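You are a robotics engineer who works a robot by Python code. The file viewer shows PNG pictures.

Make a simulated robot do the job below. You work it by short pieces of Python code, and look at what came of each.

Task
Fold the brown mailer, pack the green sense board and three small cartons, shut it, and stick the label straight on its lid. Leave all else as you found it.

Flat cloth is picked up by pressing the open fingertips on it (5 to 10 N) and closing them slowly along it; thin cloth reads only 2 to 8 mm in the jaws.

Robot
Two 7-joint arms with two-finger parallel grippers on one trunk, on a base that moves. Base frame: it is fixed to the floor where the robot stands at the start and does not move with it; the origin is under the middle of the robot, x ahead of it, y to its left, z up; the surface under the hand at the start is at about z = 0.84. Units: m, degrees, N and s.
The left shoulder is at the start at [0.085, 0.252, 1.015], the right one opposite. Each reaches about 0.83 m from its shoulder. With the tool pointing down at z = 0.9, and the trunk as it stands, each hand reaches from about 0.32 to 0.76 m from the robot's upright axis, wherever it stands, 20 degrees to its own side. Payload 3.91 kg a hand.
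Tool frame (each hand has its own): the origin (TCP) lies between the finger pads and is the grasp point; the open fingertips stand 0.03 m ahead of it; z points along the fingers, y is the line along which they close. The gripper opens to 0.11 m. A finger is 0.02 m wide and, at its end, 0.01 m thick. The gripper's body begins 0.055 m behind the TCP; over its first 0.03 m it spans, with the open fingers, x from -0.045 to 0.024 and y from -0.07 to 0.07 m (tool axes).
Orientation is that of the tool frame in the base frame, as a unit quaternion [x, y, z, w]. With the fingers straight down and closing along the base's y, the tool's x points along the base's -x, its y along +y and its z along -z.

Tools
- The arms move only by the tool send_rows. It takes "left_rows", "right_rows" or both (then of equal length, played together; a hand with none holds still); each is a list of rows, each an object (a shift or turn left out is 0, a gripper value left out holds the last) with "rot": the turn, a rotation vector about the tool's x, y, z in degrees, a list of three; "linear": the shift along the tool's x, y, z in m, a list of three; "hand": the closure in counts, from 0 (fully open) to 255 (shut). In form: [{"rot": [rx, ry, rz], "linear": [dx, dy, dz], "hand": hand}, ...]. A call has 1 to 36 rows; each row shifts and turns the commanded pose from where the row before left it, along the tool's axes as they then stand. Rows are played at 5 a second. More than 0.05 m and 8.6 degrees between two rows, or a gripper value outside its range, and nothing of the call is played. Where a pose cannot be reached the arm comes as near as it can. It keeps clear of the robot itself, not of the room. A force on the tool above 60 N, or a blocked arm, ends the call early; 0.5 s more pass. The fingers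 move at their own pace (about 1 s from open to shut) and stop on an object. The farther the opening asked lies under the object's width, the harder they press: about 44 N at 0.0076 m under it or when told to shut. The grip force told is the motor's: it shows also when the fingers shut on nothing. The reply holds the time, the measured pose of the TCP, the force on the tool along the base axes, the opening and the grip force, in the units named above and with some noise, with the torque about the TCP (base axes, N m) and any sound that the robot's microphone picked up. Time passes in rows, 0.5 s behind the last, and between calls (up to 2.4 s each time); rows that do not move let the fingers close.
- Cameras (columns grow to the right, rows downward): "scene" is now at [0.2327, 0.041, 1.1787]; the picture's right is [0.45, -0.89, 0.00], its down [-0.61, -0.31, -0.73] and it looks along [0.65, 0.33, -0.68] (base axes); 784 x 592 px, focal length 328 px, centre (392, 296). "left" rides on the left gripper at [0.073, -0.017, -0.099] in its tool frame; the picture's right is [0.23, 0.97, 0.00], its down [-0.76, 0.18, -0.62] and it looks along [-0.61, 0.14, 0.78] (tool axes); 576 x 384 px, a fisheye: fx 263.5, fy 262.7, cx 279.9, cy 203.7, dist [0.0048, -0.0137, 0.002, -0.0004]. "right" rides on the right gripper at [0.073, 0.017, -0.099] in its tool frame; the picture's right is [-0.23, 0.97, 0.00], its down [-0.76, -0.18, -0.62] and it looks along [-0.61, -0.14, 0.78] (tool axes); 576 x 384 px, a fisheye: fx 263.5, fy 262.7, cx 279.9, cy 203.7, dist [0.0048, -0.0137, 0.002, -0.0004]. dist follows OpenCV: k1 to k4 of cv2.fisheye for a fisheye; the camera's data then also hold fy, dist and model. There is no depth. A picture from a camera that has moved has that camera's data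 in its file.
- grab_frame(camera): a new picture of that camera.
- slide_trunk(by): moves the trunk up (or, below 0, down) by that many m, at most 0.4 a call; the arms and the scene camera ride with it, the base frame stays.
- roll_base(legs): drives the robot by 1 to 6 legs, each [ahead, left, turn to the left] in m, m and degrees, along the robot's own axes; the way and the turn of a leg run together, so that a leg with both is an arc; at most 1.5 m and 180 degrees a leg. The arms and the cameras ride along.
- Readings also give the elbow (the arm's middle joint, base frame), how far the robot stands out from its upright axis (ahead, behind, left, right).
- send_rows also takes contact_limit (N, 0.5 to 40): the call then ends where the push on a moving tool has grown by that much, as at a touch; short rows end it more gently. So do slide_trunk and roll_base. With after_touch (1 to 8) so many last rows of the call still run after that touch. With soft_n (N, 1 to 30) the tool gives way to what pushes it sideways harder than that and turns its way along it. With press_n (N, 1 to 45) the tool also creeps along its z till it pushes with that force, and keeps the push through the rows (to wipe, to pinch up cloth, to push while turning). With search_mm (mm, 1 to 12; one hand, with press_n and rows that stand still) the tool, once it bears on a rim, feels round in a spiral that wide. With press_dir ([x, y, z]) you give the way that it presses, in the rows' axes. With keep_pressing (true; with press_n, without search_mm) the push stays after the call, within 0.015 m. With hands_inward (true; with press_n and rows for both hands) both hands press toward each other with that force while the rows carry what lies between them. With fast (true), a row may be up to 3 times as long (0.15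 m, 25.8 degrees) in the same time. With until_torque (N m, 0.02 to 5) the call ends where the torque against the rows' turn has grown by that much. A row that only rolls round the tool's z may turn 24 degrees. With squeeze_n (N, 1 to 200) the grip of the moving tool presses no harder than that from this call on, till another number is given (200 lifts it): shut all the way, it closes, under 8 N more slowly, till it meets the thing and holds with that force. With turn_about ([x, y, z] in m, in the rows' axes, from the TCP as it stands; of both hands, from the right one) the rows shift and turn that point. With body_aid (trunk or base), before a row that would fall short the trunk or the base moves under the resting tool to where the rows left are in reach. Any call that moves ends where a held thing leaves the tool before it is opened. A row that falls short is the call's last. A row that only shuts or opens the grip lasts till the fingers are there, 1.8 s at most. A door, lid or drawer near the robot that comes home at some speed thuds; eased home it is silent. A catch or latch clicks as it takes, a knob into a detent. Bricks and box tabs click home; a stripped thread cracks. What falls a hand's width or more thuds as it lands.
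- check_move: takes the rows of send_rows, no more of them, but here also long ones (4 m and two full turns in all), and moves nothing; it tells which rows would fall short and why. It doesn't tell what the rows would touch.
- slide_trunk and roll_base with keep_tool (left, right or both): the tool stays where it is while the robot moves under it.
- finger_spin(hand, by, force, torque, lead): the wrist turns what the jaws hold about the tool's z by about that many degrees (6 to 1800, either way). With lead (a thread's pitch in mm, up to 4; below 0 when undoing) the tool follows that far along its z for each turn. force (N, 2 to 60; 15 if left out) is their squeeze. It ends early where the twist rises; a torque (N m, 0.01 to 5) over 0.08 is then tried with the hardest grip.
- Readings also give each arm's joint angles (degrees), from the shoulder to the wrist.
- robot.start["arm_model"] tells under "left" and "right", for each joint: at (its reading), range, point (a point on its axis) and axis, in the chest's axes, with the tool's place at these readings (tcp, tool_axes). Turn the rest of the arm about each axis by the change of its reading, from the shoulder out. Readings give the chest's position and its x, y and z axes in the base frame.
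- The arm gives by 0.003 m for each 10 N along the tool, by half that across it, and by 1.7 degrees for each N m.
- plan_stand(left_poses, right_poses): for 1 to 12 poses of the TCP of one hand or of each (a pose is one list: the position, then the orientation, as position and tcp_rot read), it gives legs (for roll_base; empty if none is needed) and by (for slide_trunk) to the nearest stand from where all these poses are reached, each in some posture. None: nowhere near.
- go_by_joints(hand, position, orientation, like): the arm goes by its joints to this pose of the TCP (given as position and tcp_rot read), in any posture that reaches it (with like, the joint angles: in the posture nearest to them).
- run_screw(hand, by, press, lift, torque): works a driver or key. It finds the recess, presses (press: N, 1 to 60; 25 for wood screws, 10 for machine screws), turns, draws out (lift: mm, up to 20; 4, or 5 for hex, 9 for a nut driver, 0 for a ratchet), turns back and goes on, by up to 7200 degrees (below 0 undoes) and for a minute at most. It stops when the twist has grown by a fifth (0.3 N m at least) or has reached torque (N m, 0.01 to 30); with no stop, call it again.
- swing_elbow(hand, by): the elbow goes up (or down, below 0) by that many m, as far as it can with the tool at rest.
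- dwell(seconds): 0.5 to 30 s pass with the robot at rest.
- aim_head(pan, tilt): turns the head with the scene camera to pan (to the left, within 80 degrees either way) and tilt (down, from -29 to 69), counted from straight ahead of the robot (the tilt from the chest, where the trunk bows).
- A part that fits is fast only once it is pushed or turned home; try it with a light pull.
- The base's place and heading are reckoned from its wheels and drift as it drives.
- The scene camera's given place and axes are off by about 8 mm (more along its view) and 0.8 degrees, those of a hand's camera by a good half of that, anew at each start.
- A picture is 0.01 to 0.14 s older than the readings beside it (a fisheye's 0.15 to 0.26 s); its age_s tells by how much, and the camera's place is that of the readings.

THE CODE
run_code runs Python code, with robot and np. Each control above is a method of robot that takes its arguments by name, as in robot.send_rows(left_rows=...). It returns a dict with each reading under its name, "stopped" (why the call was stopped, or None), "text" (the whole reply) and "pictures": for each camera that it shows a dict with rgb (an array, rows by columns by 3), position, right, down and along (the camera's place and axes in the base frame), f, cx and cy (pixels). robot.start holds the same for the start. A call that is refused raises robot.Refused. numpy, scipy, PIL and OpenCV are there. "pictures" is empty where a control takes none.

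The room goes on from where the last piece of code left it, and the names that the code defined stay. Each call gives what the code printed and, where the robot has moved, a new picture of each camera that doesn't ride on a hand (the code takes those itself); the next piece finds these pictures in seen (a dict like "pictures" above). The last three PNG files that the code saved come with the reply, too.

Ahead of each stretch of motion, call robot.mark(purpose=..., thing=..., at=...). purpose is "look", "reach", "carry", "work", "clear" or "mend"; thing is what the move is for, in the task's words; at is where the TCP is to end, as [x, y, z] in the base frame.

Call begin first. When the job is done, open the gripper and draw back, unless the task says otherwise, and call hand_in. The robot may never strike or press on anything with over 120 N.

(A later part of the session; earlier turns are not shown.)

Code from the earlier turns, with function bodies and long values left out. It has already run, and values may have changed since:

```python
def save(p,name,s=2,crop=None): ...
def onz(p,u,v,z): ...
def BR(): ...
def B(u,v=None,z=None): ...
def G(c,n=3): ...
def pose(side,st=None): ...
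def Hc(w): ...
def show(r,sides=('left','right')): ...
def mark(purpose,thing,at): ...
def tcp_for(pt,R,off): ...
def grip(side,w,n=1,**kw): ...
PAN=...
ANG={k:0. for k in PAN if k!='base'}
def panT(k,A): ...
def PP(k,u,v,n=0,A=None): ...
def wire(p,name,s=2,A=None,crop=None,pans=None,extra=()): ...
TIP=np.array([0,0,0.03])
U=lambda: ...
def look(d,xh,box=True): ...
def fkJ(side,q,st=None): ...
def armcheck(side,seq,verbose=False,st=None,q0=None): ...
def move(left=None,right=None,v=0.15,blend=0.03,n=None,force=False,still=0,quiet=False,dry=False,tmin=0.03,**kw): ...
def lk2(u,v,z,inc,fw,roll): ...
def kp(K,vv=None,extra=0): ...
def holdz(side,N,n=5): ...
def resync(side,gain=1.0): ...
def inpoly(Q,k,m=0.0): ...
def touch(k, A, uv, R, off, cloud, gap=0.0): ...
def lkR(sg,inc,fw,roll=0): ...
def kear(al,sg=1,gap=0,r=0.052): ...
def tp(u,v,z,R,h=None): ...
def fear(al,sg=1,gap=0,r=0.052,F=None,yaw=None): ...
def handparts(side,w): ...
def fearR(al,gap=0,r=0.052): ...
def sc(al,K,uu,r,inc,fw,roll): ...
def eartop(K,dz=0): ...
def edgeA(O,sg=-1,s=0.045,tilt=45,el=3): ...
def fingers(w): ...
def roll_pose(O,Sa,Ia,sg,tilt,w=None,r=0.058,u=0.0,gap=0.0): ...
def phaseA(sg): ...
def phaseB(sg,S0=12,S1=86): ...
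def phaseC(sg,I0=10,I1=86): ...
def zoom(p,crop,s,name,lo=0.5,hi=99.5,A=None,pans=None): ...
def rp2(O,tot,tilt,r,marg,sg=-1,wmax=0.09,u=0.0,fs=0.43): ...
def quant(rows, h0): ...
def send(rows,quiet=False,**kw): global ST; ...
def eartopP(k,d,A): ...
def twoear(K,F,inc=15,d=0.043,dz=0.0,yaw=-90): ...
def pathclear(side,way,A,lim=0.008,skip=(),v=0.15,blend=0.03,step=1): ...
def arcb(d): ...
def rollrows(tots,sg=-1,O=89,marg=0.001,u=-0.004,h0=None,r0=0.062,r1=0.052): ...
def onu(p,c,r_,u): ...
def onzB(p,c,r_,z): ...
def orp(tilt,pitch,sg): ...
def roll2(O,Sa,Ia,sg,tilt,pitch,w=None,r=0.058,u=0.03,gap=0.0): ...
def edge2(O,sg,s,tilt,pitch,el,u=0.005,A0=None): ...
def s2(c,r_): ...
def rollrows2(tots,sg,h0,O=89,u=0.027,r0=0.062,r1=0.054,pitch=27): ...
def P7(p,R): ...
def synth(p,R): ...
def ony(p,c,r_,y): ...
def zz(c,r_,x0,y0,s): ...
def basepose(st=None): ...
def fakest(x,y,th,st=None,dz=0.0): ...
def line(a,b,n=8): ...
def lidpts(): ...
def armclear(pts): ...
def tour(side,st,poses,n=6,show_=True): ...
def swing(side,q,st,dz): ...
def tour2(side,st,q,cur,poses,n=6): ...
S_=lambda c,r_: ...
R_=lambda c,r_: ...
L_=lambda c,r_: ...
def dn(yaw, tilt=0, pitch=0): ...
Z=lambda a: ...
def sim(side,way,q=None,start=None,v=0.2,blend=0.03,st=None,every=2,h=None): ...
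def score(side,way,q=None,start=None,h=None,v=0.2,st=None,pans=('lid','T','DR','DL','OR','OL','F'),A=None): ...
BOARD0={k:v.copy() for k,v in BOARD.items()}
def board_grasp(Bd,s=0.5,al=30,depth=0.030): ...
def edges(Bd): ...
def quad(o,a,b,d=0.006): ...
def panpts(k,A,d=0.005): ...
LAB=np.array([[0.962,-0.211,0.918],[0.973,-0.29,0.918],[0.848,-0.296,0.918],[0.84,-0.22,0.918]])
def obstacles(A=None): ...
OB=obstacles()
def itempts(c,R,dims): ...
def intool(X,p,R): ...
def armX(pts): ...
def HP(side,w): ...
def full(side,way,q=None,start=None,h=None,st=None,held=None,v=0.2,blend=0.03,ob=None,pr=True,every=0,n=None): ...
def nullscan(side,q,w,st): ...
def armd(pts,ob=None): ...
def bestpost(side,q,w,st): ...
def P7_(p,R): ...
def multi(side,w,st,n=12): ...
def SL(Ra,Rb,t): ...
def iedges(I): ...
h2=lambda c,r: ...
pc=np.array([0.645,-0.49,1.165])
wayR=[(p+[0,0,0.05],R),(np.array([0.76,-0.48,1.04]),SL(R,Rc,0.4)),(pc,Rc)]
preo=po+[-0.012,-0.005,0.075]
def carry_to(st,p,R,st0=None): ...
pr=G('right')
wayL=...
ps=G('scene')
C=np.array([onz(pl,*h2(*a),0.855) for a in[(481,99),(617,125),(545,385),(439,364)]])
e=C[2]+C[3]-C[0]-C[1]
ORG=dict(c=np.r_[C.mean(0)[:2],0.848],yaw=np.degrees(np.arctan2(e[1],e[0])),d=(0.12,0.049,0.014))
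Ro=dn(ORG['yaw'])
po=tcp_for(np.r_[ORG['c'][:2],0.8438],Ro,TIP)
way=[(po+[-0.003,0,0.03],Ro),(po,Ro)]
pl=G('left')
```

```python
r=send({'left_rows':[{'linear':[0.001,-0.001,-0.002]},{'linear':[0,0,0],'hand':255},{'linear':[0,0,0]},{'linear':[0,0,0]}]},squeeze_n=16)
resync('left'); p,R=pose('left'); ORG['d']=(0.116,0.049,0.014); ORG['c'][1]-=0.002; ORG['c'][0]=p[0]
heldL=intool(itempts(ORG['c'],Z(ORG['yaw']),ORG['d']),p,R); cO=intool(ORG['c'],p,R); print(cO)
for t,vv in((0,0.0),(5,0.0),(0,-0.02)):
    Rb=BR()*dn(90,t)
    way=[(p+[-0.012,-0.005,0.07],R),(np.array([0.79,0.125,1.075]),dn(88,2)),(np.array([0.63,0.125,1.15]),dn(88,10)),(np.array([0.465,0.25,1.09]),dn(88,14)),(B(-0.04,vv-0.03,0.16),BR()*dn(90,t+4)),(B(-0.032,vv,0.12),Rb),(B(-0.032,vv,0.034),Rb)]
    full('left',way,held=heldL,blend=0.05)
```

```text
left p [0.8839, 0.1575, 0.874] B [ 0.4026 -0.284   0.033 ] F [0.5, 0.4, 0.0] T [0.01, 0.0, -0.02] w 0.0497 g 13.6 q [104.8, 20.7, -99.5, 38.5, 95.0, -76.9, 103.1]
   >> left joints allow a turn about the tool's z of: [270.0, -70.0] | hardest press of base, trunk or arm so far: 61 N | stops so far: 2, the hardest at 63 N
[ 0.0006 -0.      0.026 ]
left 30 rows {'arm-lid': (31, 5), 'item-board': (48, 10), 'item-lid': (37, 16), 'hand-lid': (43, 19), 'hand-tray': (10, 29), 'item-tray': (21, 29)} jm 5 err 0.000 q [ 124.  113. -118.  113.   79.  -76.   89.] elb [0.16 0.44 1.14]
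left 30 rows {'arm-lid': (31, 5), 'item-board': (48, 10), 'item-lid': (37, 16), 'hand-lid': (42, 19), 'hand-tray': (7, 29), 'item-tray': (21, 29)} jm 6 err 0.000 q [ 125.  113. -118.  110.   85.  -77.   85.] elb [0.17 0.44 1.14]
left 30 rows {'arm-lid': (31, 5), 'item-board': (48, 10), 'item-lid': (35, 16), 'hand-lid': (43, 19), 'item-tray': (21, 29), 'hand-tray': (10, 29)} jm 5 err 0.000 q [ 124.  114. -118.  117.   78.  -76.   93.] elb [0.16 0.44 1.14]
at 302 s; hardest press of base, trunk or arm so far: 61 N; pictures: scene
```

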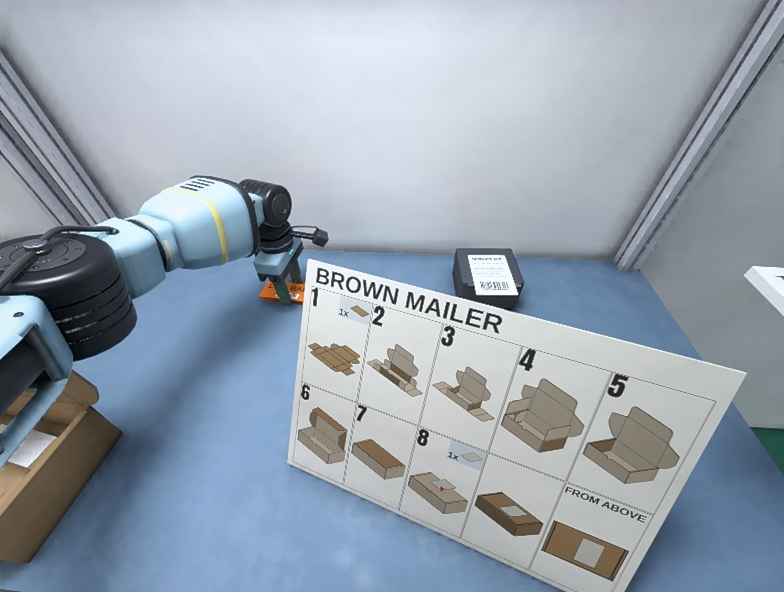

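```python
Rb=BR()*dn(90)
way=[(p+[-0.012,-0.005,0.07],R),(np.array([0.79,0.125,1.075]),dn(88,2)),(np.array([0.63,0.125,1.145]),dn(88,14)),(np.array([0.465,0.25,1.08]),dn(88,18)),(B(-0.04,-0.03,0.165),BR()*dn(90,5)),(B(-0.030,0,0.115),Rb)]
full('left',way,held=heldL,blend=0.05)
mark('carry','orange carton',B(-0.029,0,0.035))
r=move(left=way,v=0.2,blend=0.05)
pl=G('left'); wire(pl,'l.png',2)
ps=G('scene'); wire(ps,'s.png',2)
```

```text
left 28 rows {'arm-lid': (31, 5), 'item-board': (47, 10), 'item-lid': (32, 16), 'hand-lid': (41, 19), 'item-tray': (27, 27), 'hand-tray': (42, 27)} jm 6 err 0.000 q [ 123.  115. -103.  116.   85.  -90.   88.] elb [0.16 0.43 1.15]
left p [0.4642, 0.4619, 0.9587] B [-0.0293  0.0028  0.1177] F [-0.3, -0.4, -1.6] T [-0.01, 0.01, 0.01] w 0.0497 g 13.5 q [121.7, 114.3, -102.4, 115.2, 85.0, -88.8, 88.0]
   >> left joints allow a turn about the tool's z of: [260.0, -80.0] | hardest press of base, trunk or arm so far: 61 N | stops so far: 2, the hardest at 63 N
   err left [0.7 2.8 2.7] mm [-0.2  0.2 -0.1] elbow [0.1542, 0.434, 1.1604]
at 308 s; hardest press of base, trunk or arm so far: 61 N; pictures: scene, l.png, s.png
```

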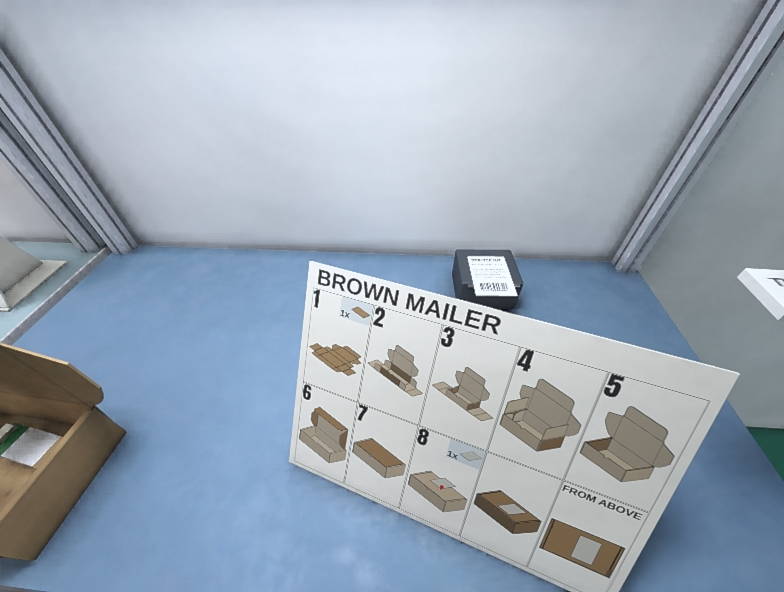

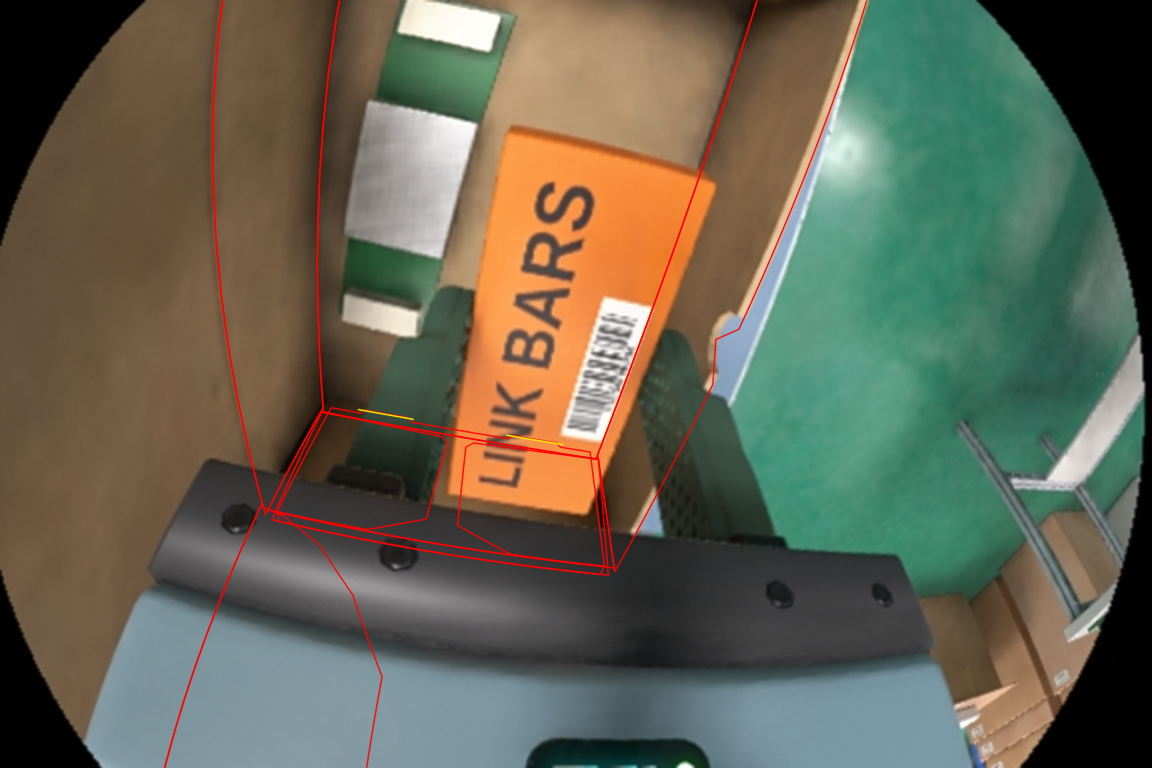

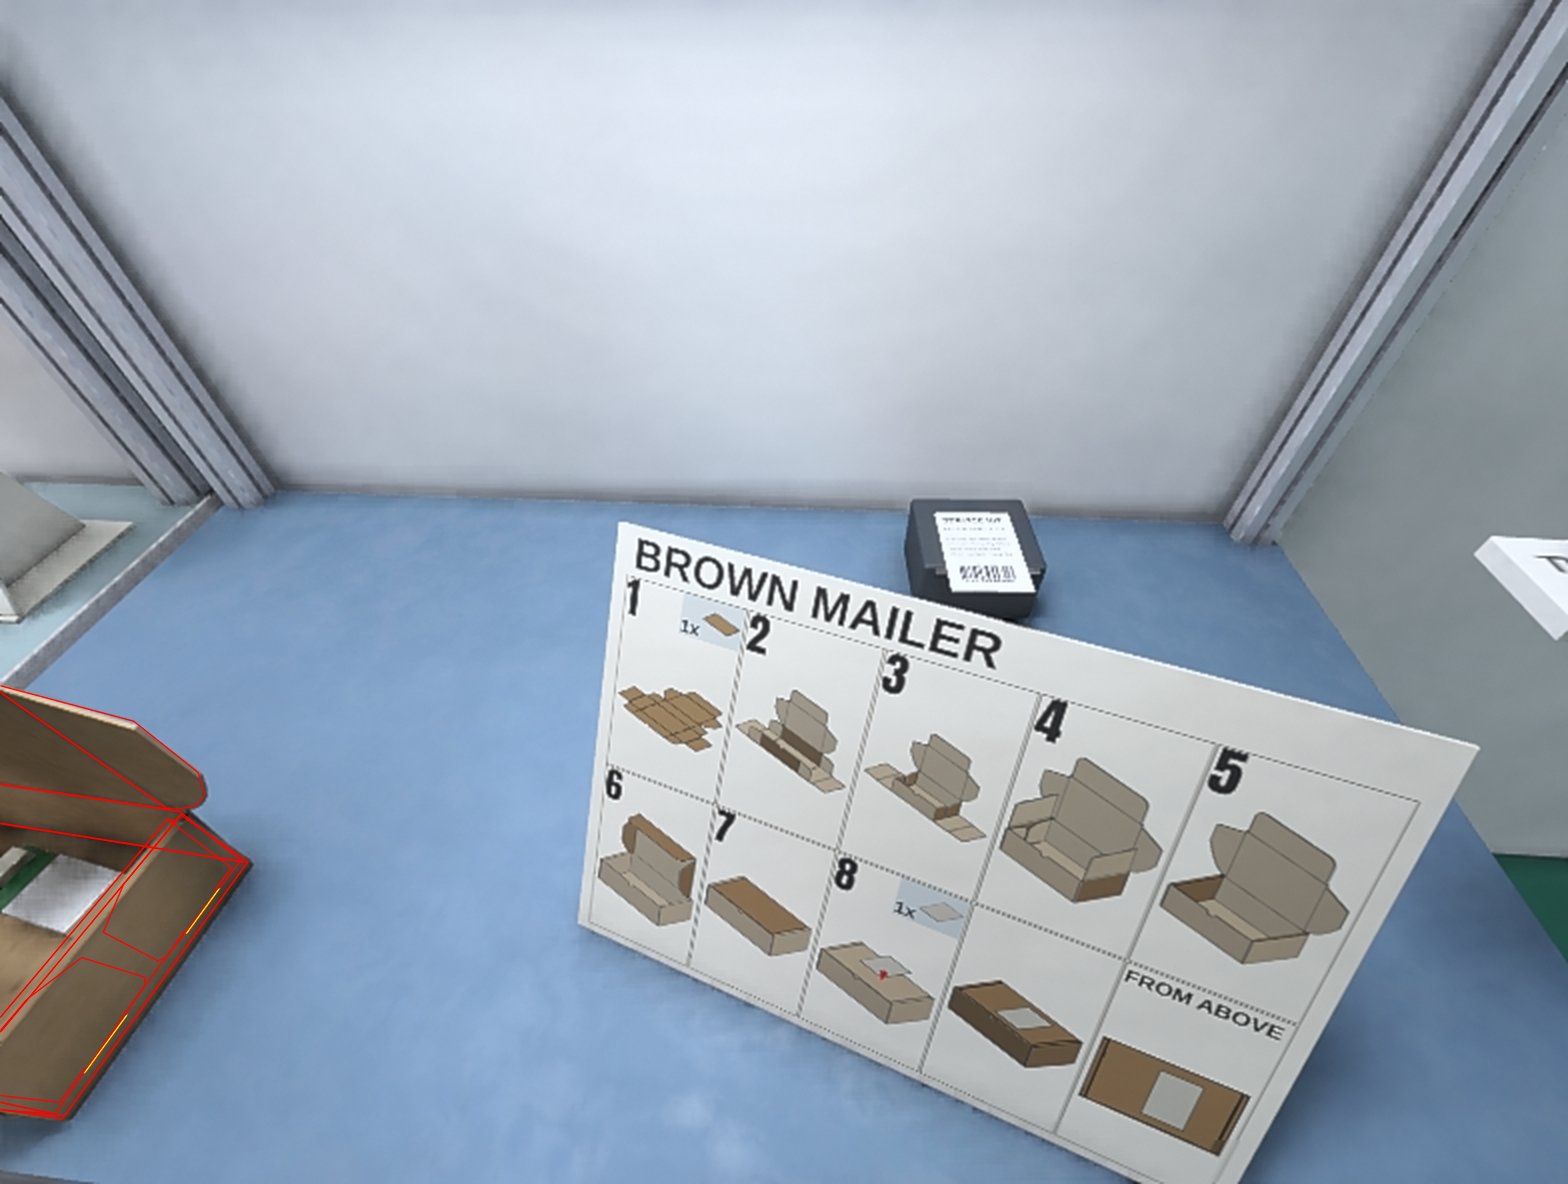

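```python
r=move(left=[(B(-0.029,0,0.044),Rb)],v=0.12,quiet=True)
r=move(left=[(B(-0.029,0,0.028),Rb)],v=0.03,contact_limit=3)
pl=G('left'); wire(pl,'l.png',2)
```

```text
STOPPED: stopped in row 4 (left hand): the force on the tool changed by as much as was asked; the commanded pose now lies on the row's line, as far along as the tool got
left p [0.4641, 0.4599, 0.8765] B [-0.0293  0.0008  0.0355] F [-0.5, 0.4, 0.5] T [0.0, -0.05, -0.03] w 0.0497 g 13.0 q [117.1, 111.7, -113.0, 112.8, 80.6, -73.7, 89.5]
   >> left joints allow a turn about the tool's z of: [260.0, -80.0] | hardest press of base, trunk or arm so far: 61 N | stops so far: 2, the hardest at 63 N | stopped in row 4 (left hand): the force on the tool changed by as much as was asked; the commanded pose now lies on the row's line, as far along as the tool got
   err left [-0.3  0.8  7.5] mm [0.3 0.2 0. ] elbow [0.1689, 0.4377, 1.1568]
at 310 s; hardest press of base, trunk or arm so far: 61 N; pictures: scene, l.png
```

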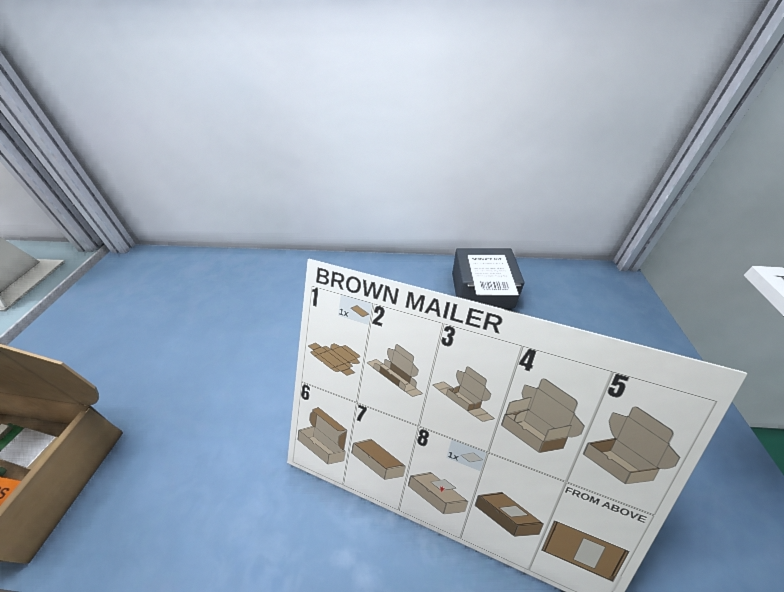

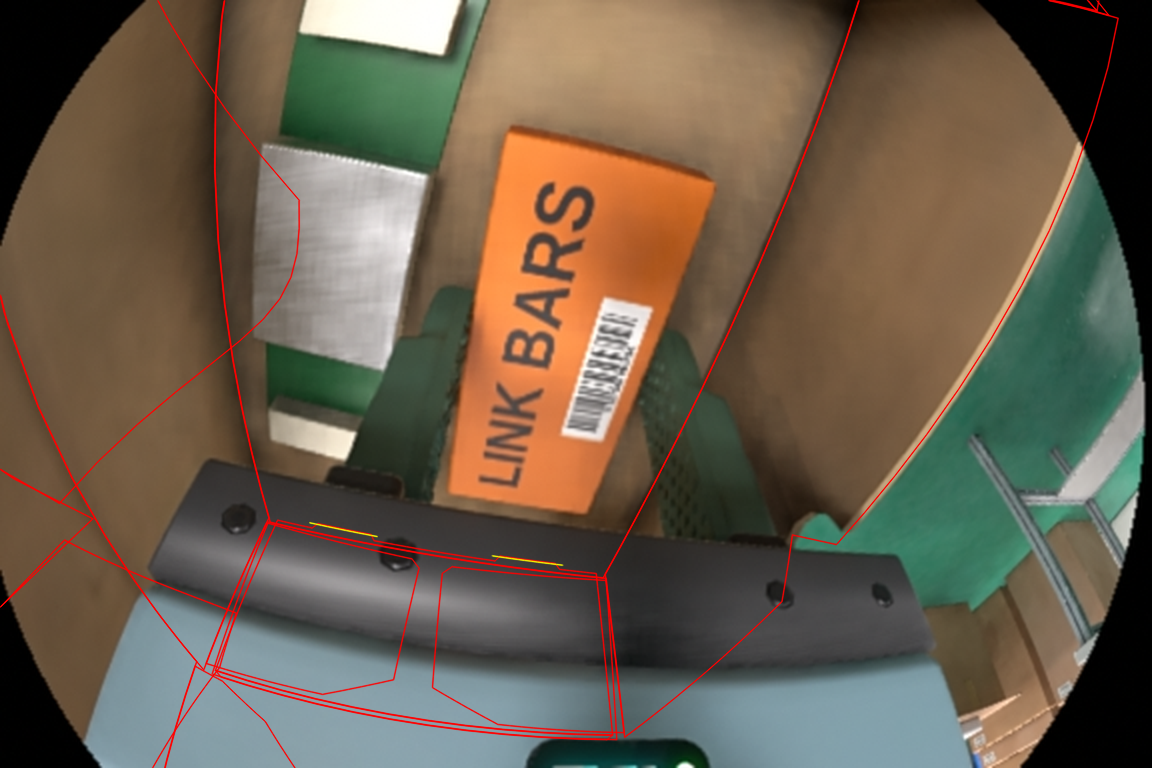

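```python
pe=np.array([0.455,0.37,1.06]); mark('clear','orange carton',pe)
grip('left',0.058,quiet=True); resync('left')
way=[(B(-0.029,0,0.115),Rb),(pe,BR()*dn(90,10))]; full('left',way)
r=move(left=way,v=0.18,blend=0.04)
pl=G('left'); wire(pl,'l.png',2); PLb=pl
```

```text
left 7 rows {'arm-lid': (52, 0), 'hand-lid': (41, 0), 'hand-tray': (7, 0)} jm 11 err 0.000 q [ 125.  113.  -86.  126.  106. -104.  102.] elb [0.16 0.44 1.16]
left p [0.4528, 0.3718, 1.0612] B [-0.037  -0.0877  0.2202] F [-0.5, -0.4, 0.1] T [-0.01, -0.03, 0.02] w 0.0575 g 0.1 q [121.1, 114.0, -82.3, 126.2, 106.7, -103.0, 102.0]
   >> left joints allow a turn about the tool's z of: [270.0, -70.0] | hardest press of base, trunk or arm so far: 61 N | stops so far: 2, the hardest at 63 N
   err left [-2.3  1.7  1.2] mm [-0.1 -0.   0.2] elbow [0.1586, 0.4369, 1.165]
at 313 s; hardest press of base, trunk or arm so far: 61 N; pictures: scene, l.png
```

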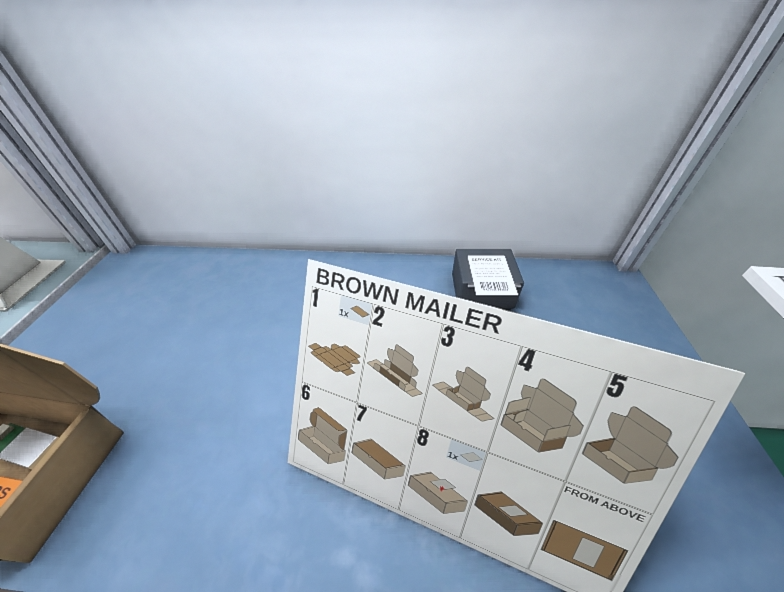

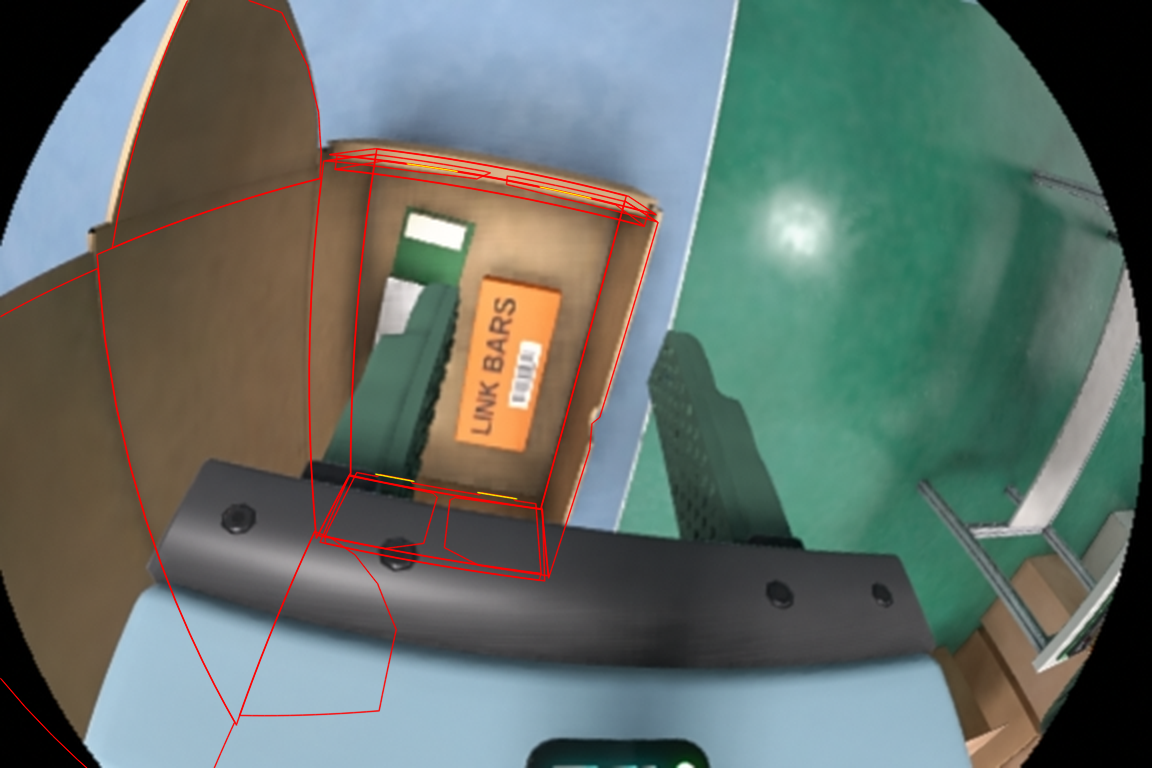

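```python
def Rf(b,cs=-1): b=np.radians(b); return look([np.sin(b),0,-np.cos(b)],[0,cs,0])
def AN(**k): A=dict(ANG); A.update(k); return A
def bt(A): return A['K']-90+A['lid']+A['T']
def fork(A,v,slack=0,cs=-1,r=0.04):
    R=Rf(bt(A)+slack,cs); return tcp_for(PP('T',0.311+r,v,A=A),R,TIP),R
def upper(R,w):
    # cloud and inner tip edge of the finger that lies on the tuck's outer face
    f1,f2=fingers(w); sg=1 if (R.apply([0,1,0])@(U()*0.7+np.array([0,0,0.7])))>0 else -1
    return (f1 if sg>0 else f2),sg
try: U()
except TypeError: print('U is array')
Uv=lambda:BR().apply([1,0,0]); Vv=lambda:BR().apply([0,1,0])
def upper(R,w):
    f1,f2=fingers(w); sg=1 if (R.apply([0,1,0])@(Uv()+np.array([0,0,1.])))>0 else -1
    return (f1 if sg>0 else f2),sg
print(panT('T',ANG)[0][:,2])
def pushT(A,v,b,w,cs=-1,r=0.04):
    R=Rf(b,cs); f,sg=upper(R,w); Rp,tp=panT('T',A); n=-Rp[:,2]; f=f[f[:,2]>0.0]
    X=R.apply(f); d=X@n; c=f[d<d.min()+0.0003].mean(0); c[0]=0
    return tcp_for(Rp@np.array([0.311+r,v,0])+tp+n*0.001,R,c),R
def flapR(A,s=0.085,r=0.055,lean=48,yaw=0):
    R=BR()*Z(yaw)*dn(-90,-lean); Rp,tp=panT('DR',A); n=-Rp[:,2]; f=np.concatenate(fingers(0.0)); f=f[f[:,2]>0.02]
    d=R.apply(f)@n; c=f[d<d.min()+0.0003]; c=c[c[:,2]>c[:,2].max()-0.003].mean(0)
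    return tcp_for(Rp@np.array([0.158+s,-0.1135-r,0])+tp+n*0.001,R,c),R
def Lway(cs,v=0.02):
    W=[]; p,R=fork(AN(T=0),v,0,cs); W+=[(p+[0,0,0.055],R,Hc(0.04)),(p,R,Hc(0.04))]
    W+=[fork(AN(T=t),v,5,cs)+(Hc(0.006),) for t in(10,30,50,70,83)]
    W+=[pushT(AN(lid=l,T=t),v,b,0.07,cs)+(Hc(0.07),) for l,t,b in((10,88,80),(25,95,70),(42,102,58),(62,105,45),(72,100,40))]
    R=Rf(30,cs); W+=[(tcp_for(B(-0.05,v,0.15),R,TIP),R,255),(tcp_for(B(-0.06,v,0.085),R,TIP),R,255)]
    return W
NOB={k:v for k,v in OB.items() if k in('board','wall')}
for (x,y,th) in[(0.03,0.44,-2),(0.03,0.38,-2),(-0.03,0.44,-2),(-0.03,0.38,-2),(0.03,0.32,-2)]:
    st=fakest(x,y,th); print(x,y,th)
    for cs in(-1,1):
        s0=carry_to(st,*pose('left')); W=Lway(cs)
        pre=[(np.array([0.42,0.68,1.17]),SL(s0[1],dn(0),0.9 if cs>0 else 0))]
        print('  cs',cs,end=' '); full('left',pre+W,start=s0,st=st,ob=NOB,blend=0.005)
    Rb=BR()*dn(-90); W=[(B(-0.045,-0.16,0.22),Rb),(B(-0.036,-0.01,0.15),Rb),(B(-0.029,0,0.05),Rb),(B(-0.036,-0.01,0.15),Rb),(B(-0.03,-0.22,0.17),BR()*dn(-90,-30)),(B(0.1,-0.25,0.18),BR()*dn(-90,-48))]
    W+=[flapR(AN(DR=a)) for a in(0,30,60,90)]+[flapR(AN(DR=90,lid=42))]; Rh=BR()*dn(-90,-40); W+=[(tcp_for(B(-0.03,-0.125,0.086),Rh,TIP),Rh)]
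    print('      ',end=' '); full('right',W,start=carry_to(st,*pose('right')),st=st,ob=NOB,blend=0.02)
```

```text
[-0.9946  0.041   0.0958]
0.03 0.44 -2
  cs -1 left 45 rows {'arm-bench': (35, 33)} jm 0 err 0.061 q [  27.  -19.  -33.  132.  -32. -115.  100.] elb [0.14 0.56 0.87]
  cs 1 left 52 rows {} jm 1 err 0.000 q [108.  23. -99. 132.  52. -95.  20.] elb [0.41 0.78 1.15]
       right 39 rows {} jm 10 err 0.000 q [ 113.   50. -106.  116.  -73.   41.  -36.] elb [ 0.3  -0.06  1.17]
0.03 0.38 -2
  cs -1 left 43 rows {} jm 0 err 0.043 q [  73.   32.  -66.  139.   35. -114.  172.] elb [0.34 0.77 1.  ]
  cs 1 left 52 rows {} jm 1 err 0.044 q [ 139.   23. -130.  139.   55.  -67.   35.] elb [0.39 0.72 1.3 ]
       right 41 rows {} jm 10 err 0.000 q [ 114.   40. -107.  115.  -79.   37.  -25.] elb [ 0.33 -0.08  1.18]
-0.03 0.44 -2
  cs -1 left 46 rows {} jm 0 err 0.000 q [  80.   22.  -69.  122.   35. -109.  169.] elb [0.31 0.78 1.02]
  cs 1 left 52 rows {} jm 3 err 0.000 q [103.  26. -92. 122.  50. -93.   7.] elb [0.35 0.79 1.13]
       right 39 rows {} jm 10 err 0.000 q [ 109.   45. -100.  102.  -67.   47.  -45.] elb [ 0.26 -0.04  1.16]
-0.03 0.38 -2
  cs -1 left 44 rows {} jm 0 err 0.000 q [  76.   33.  -64.  129.   37. -106.  165.] elb [0.28 0.77 1.02]
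  cs 1 left 52 rows {} jm 2 err 0.000 q [101.  37. -90. 129.  48. -91.   1.] elb [0.32 0.79 1.12]
       right 41 rows {} jm 10 err 0.000 q [ 110.   36. -101.  101.  -71.   44.  -37.] elb [ 0.29 -0.06  1.16]
0.03 0.32 -2
  cs -1 left 42 rows {} jm 0 err 0.063 q [  77.   47.  -68.  144.   40. -103.  172.] elb [0.31 0.78 1.04]
  cs 1 left 52 rows {} jm 0 err 0.062 q [ 147.   30. -142.  144.   48.  -60.   34.] elb [0.36 0.71 1.33]
       right 43 rows {} jm 6 err 0.000 q [ 115.   30. -108.  111.  -84.   35.  -15.] elb [ 0.37 -0.09  1.18]
at 313 s; hardest press of base, trunk or arm so far: 61 N; pictures: none, as the robot has not moved
```

```python
st=fakest(-0.04,0.44,-2.4); s0=carry_to(st,*pose('left')); W=Lway(1)
print(s0[0])
pre=[(np.array([0.36,0.78,1.12]),dn(10,0,15)),(np.array([0.47,0.58,1.17]),dn(-70,0,10))]
full('left',pre+W,start=s0,st=st,ob=NOB,blend=0.005,every=2)
```

```text
[0.2224 0.9262 1.0612]
    0 [0.225 0.923 1.062] [ 121.  113.  -82.  126.  106. -103.  101.] elb [-0.06  1.01  1.17] {}
    2 [0.234 0.913 1.066] [ 122.  111.  -82.  127.  106. -103.   99.] elb [-0.05  1.01  1.17] {}
    4 [0.248 0.899 1.072] [ 122.  108.  -81.  129.  105. -103.   96.] elb [-0.03  1.02  1.17] {}
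    6 [0.266 0.88  1.08 ] [ 123.  103.  -80.  130.  104. -102.   92.] elb [-0.01  1.02  1.18] {}
    8 [0.289 0.856 1.09 ] [ 124.   97.  -80.  131.  102. -102.   87.] elb [0.03 1.02 1.18] {}
    10 [0.316 0.827 1.101] [ 124.   90.  -79.  131.  100. -101.   79.] elb [0.07 1.02 1.19] {}
    12 [0.346 0.795 1.114] [125.  83. -78. 131.  97. -99.  68.] elb [0.11 1.01 1.2 ] {}
    14 [0.373 0.756 1.126] [125.  74. -78. 128.  96. -99.  57.] elb [0.15 0.99 1.21] {}
    16 [0.397 0.713 1.137] [ 126.   64.  -78.  123.   97. -100.   45.] elb [0.2  0.97 1.22] {}
    18 [0.42  0.671 1.147] [ 126.   55.  -78.  117.   97. -101.   31.] elb [0.24 0.93 1.24] {}
    20 [0.444 0.628 1.158] [ 127.   46.  -79.  109.   97. -102.   16.] elb [0.28 0.89 1.25] {}
    22 [0.467 0.585 1.169] [ 127.   36.  -79.  100.   96. -103.   -1.] elb [0.31 0.85 1.26] {}
    24 [0.519 0.533 1.183] [ 128.   23.  -80.   78.   96. -105.  -20.] elb [0.33 0.77 1.27] {}
    26 [0.573 0.479 1.198] [ 130.    2.  -82.   39.   95. -109.  -49.] elb [0.34 0.65 1.28] {}
    28 [0.575 0.475 1.144] [ 125.    7.  -83.   52.   93. -102.  -43.] elb [0.35 0.68 1.26] {}
    30 [0.557 0.475 1.14 ] [125.  17. -85.  79.  83. -92. -28.] elb [0.34 0.74 1.26] {}
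    32 [0.539 0.476 1.131] [126.  23. -89.  99.  67. -85. -13.] elb [0.34 0.78 1.25] {}
    34 [0.523 0.477 1.117] [125.  26. -95. 113.  46. -85.   2.] elb [0.34 0.79 1.24] {}
    36 [0.513 0.477 1.099] [ 122.   25. -104.  120.   22.  -90.   13.] elb [0.34 0.79 1.22] {}
    38 [0.505 0.477 1.075] [ 118.   22. -113.  121.    0.  -98.   21.] elb [0.35 0.77 1.2 ] {}
    40 [0.45  0.48  1.026] [ 113.   22. -110.  129.   11. -102.   21.] elb [0.35 0.77 1.17] {}
    42 [0.403 0.482 0.984] [ 109.   23. -105.  133.   26. -102.   21.] elb [0.35 0.77 1.15] {}
    44 [0.373 0.483 0.932] [ 104.   24. -103.  131.   35.  -97.   20.] elb [0.34 0.78 1.13] {}
    46 [0.404 0.482 0.979] [109.  26. -96. 127.  50. -93.  12.] elb [0.34 0.79 1.16] {}
    48 [0.428 0.481 1.014] [113.  26. -91. 121.  60. -92.   4.] elb [0.34 0.79 1.18] {}
    50 [0.424 0.481 0.982] [110.  26. -93. 121.  56. -90.   6.] elb [0.34 0.79 1.16] {}
    52 [0.42  0.481 0.959] [108.  26. -96. 121.  53. -89.   7.] elb [0.34 0.79 1.15] {}
left 54 rows {} jm 6 err 0.000 q [107.  26. -96. 121.  52. -89.   8.] elb [0.34 0.79 1.15]
at 313 s; hardest press of base, trunk or arm so far: 61 N; pictures: none, as the robot has not moved
```

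```python
b=basepose(); tgt=np.array([-0.02,0.44]); d=Z(-b[2]).apply(np.r_[tgt-b[:2],0])[:2]; print(d)
leg1=np.array([-0.16,0.06]); rest=d-leg1; turn=-2.4-b[2]
rest=Z(-turn/2).apply(np.r_[rest,0])[:2]
mark('carry','white and red cartons',B(-0.029,0,0.05))
r=robot.roll_base(legs=[[float(leg1[0]),float(leg1[1]),0.0],[float(rest[0]),float(rest[1]),float(turn)]]); ST=r; show(r); print(r['stopped'],basepose(),r['chest position'])
resync('left'); resync('right')
ps=G('scene'); wire(ps,'s.png',2,extra=edges(BOARD0)); pr=G('right'); wire(pr,'r.png',2); pl=G('left'); wire(pl,'l.png',2)
```

```text
[-0.2293  0.5757]
left p [0.2352, 0.9283, 1.0609] B [-0.2773  0.4594  0.2199] F [0.3, 0.6, -0.1] T [0.03, 0.02, -0.01] w 0.0575 g 0.1 q [121.1, 114.0, -82.3, 126.1, 106.7, -102.9, 102.0]
right p [0.385, 0.0603, 1.1681] B [-0.0919 -0.4017  0.3271] F [-0.9, 0.3, -2.6] T [-0.02, 0.04, -0.03] w 0.0544 g 17.3 q [147.3, 66.8, -100.8, 109.0, -69.8, 105.7, -45.4]
   >> hardest press of base, trunk or arm so far: 61 N | stops so far: 2, the hardest at 63 N
None [-0.018   0.4379 -2.1   ] [0.016, 0.436, 1.1859]
at 319 s; hardest press of base, trunk or arm so far: 61 N; pictures: scene, s.png, r.png, l.png
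```

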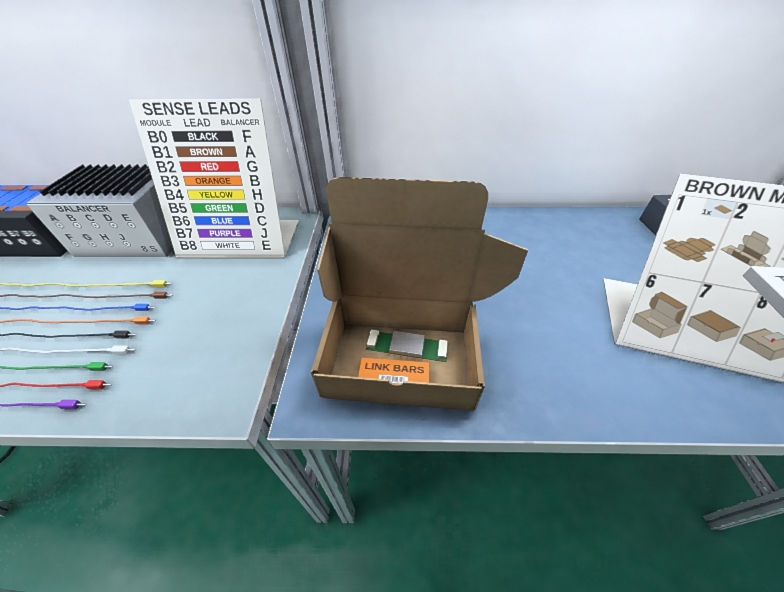

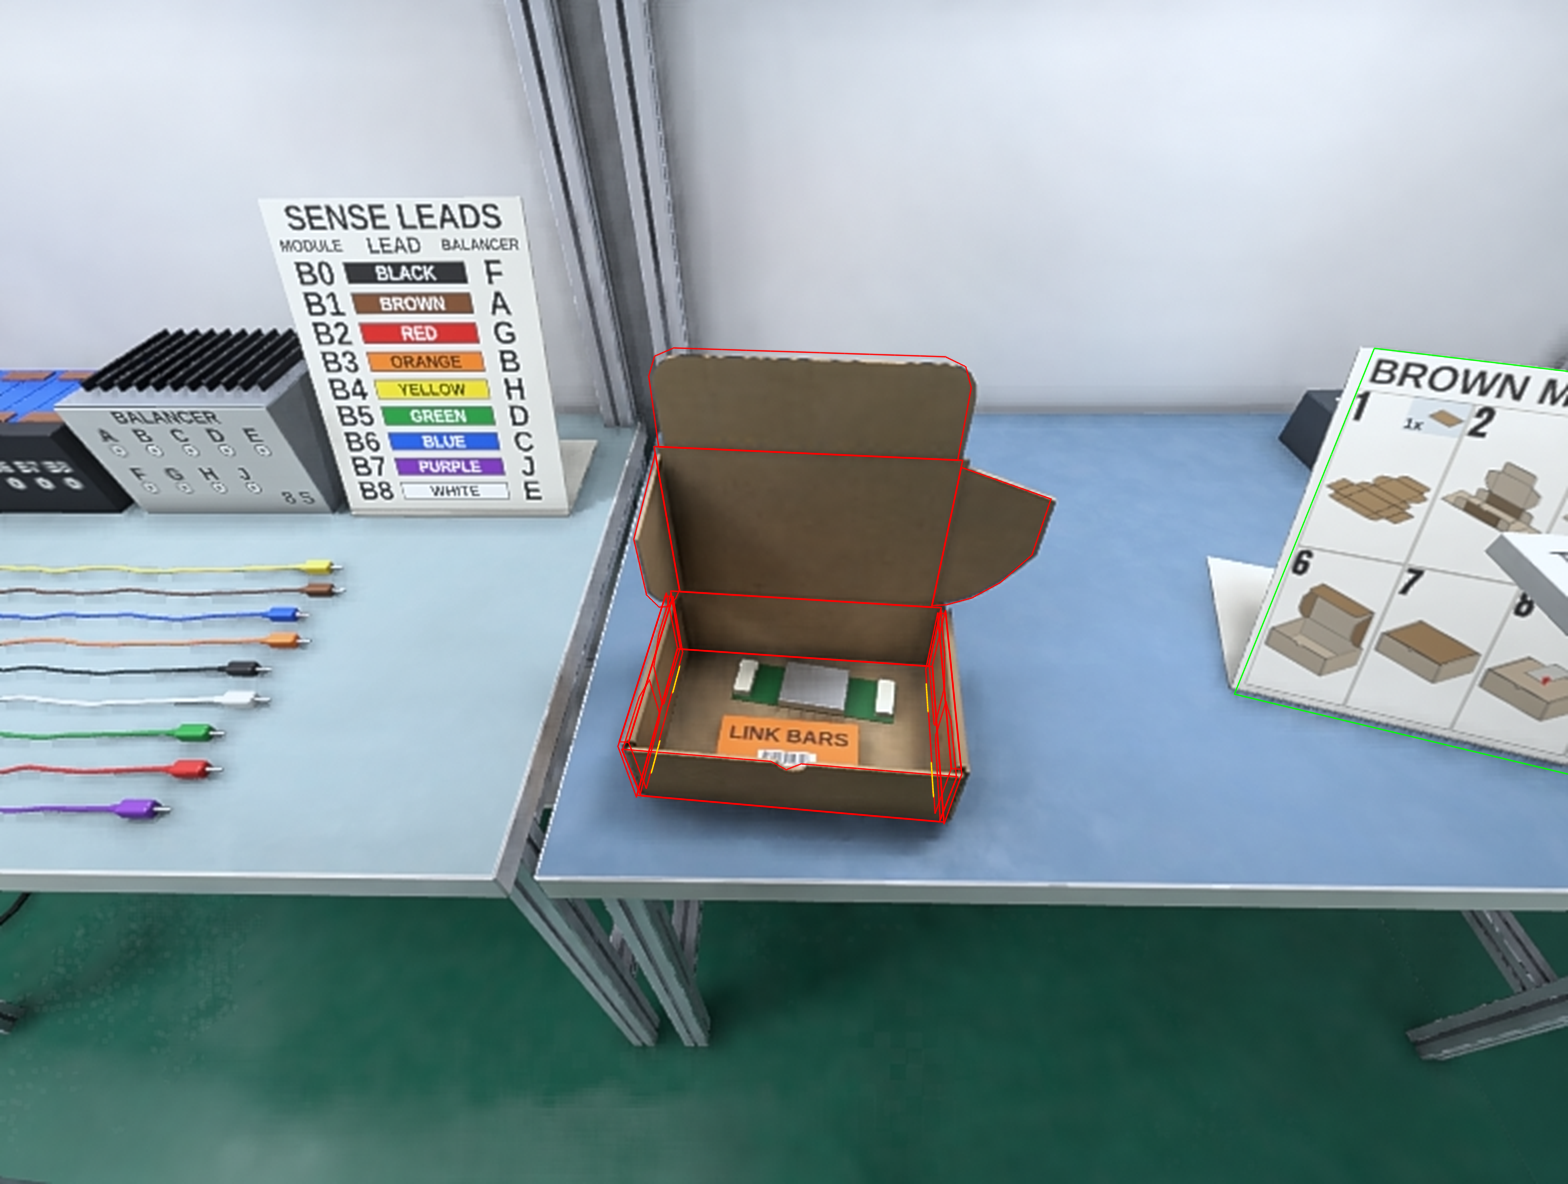

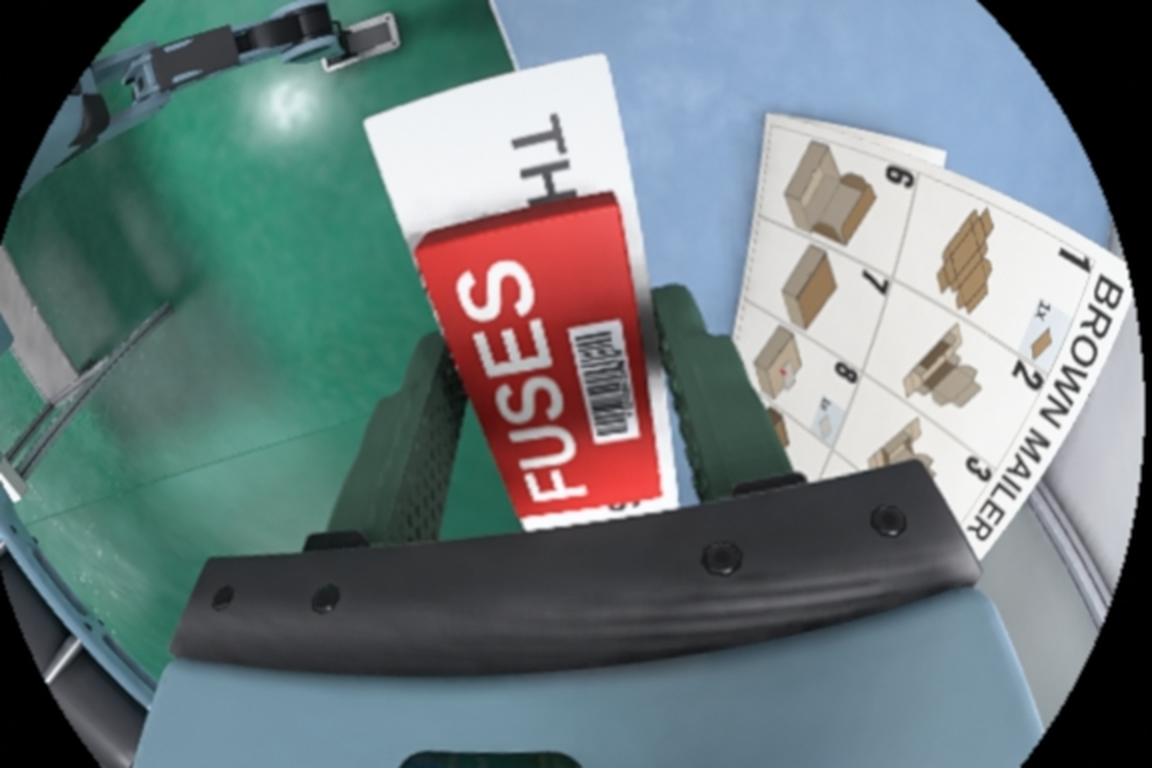

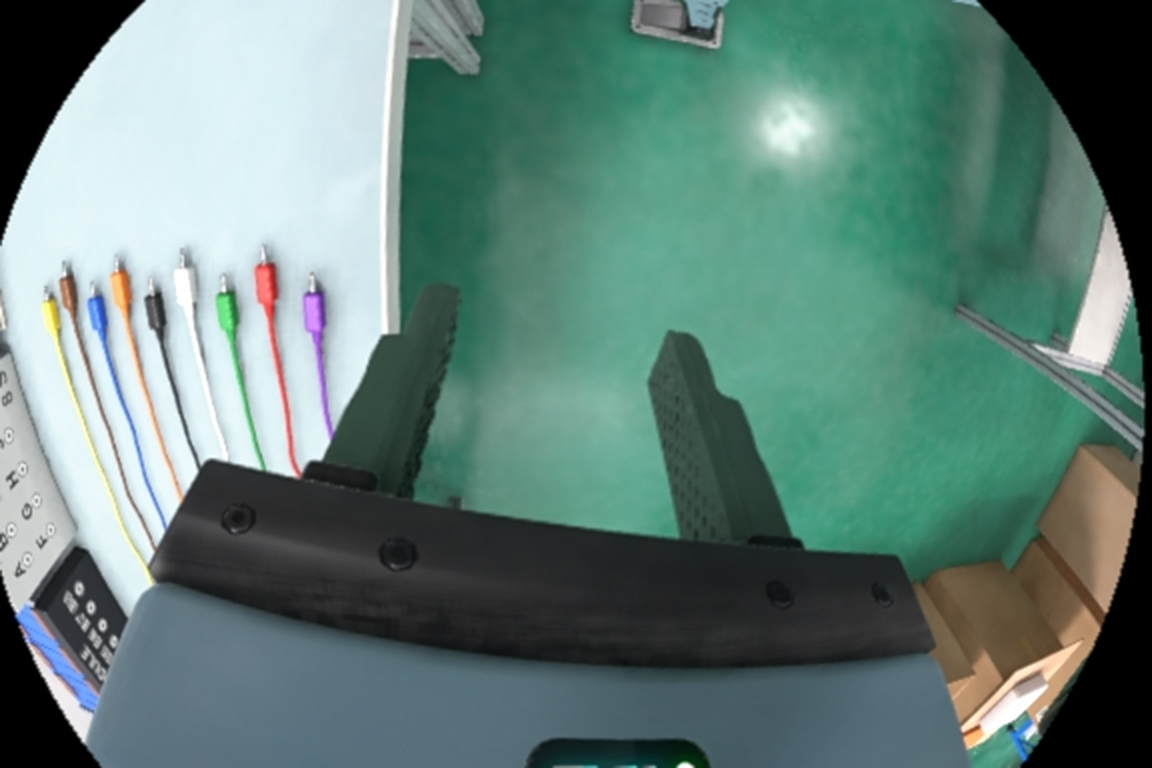

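```python
ps=G('scene',6); PSb=ps
zoom(ps,(300,165,540,425),5,'s.png',pans=list(PAN)); zoom(ps,(300,165,540,425),5,'s2.png')
```

```text
at 319 s; hardest press of base, trunk or arm so far: 61 N; pictures: s.png, s2.png
```

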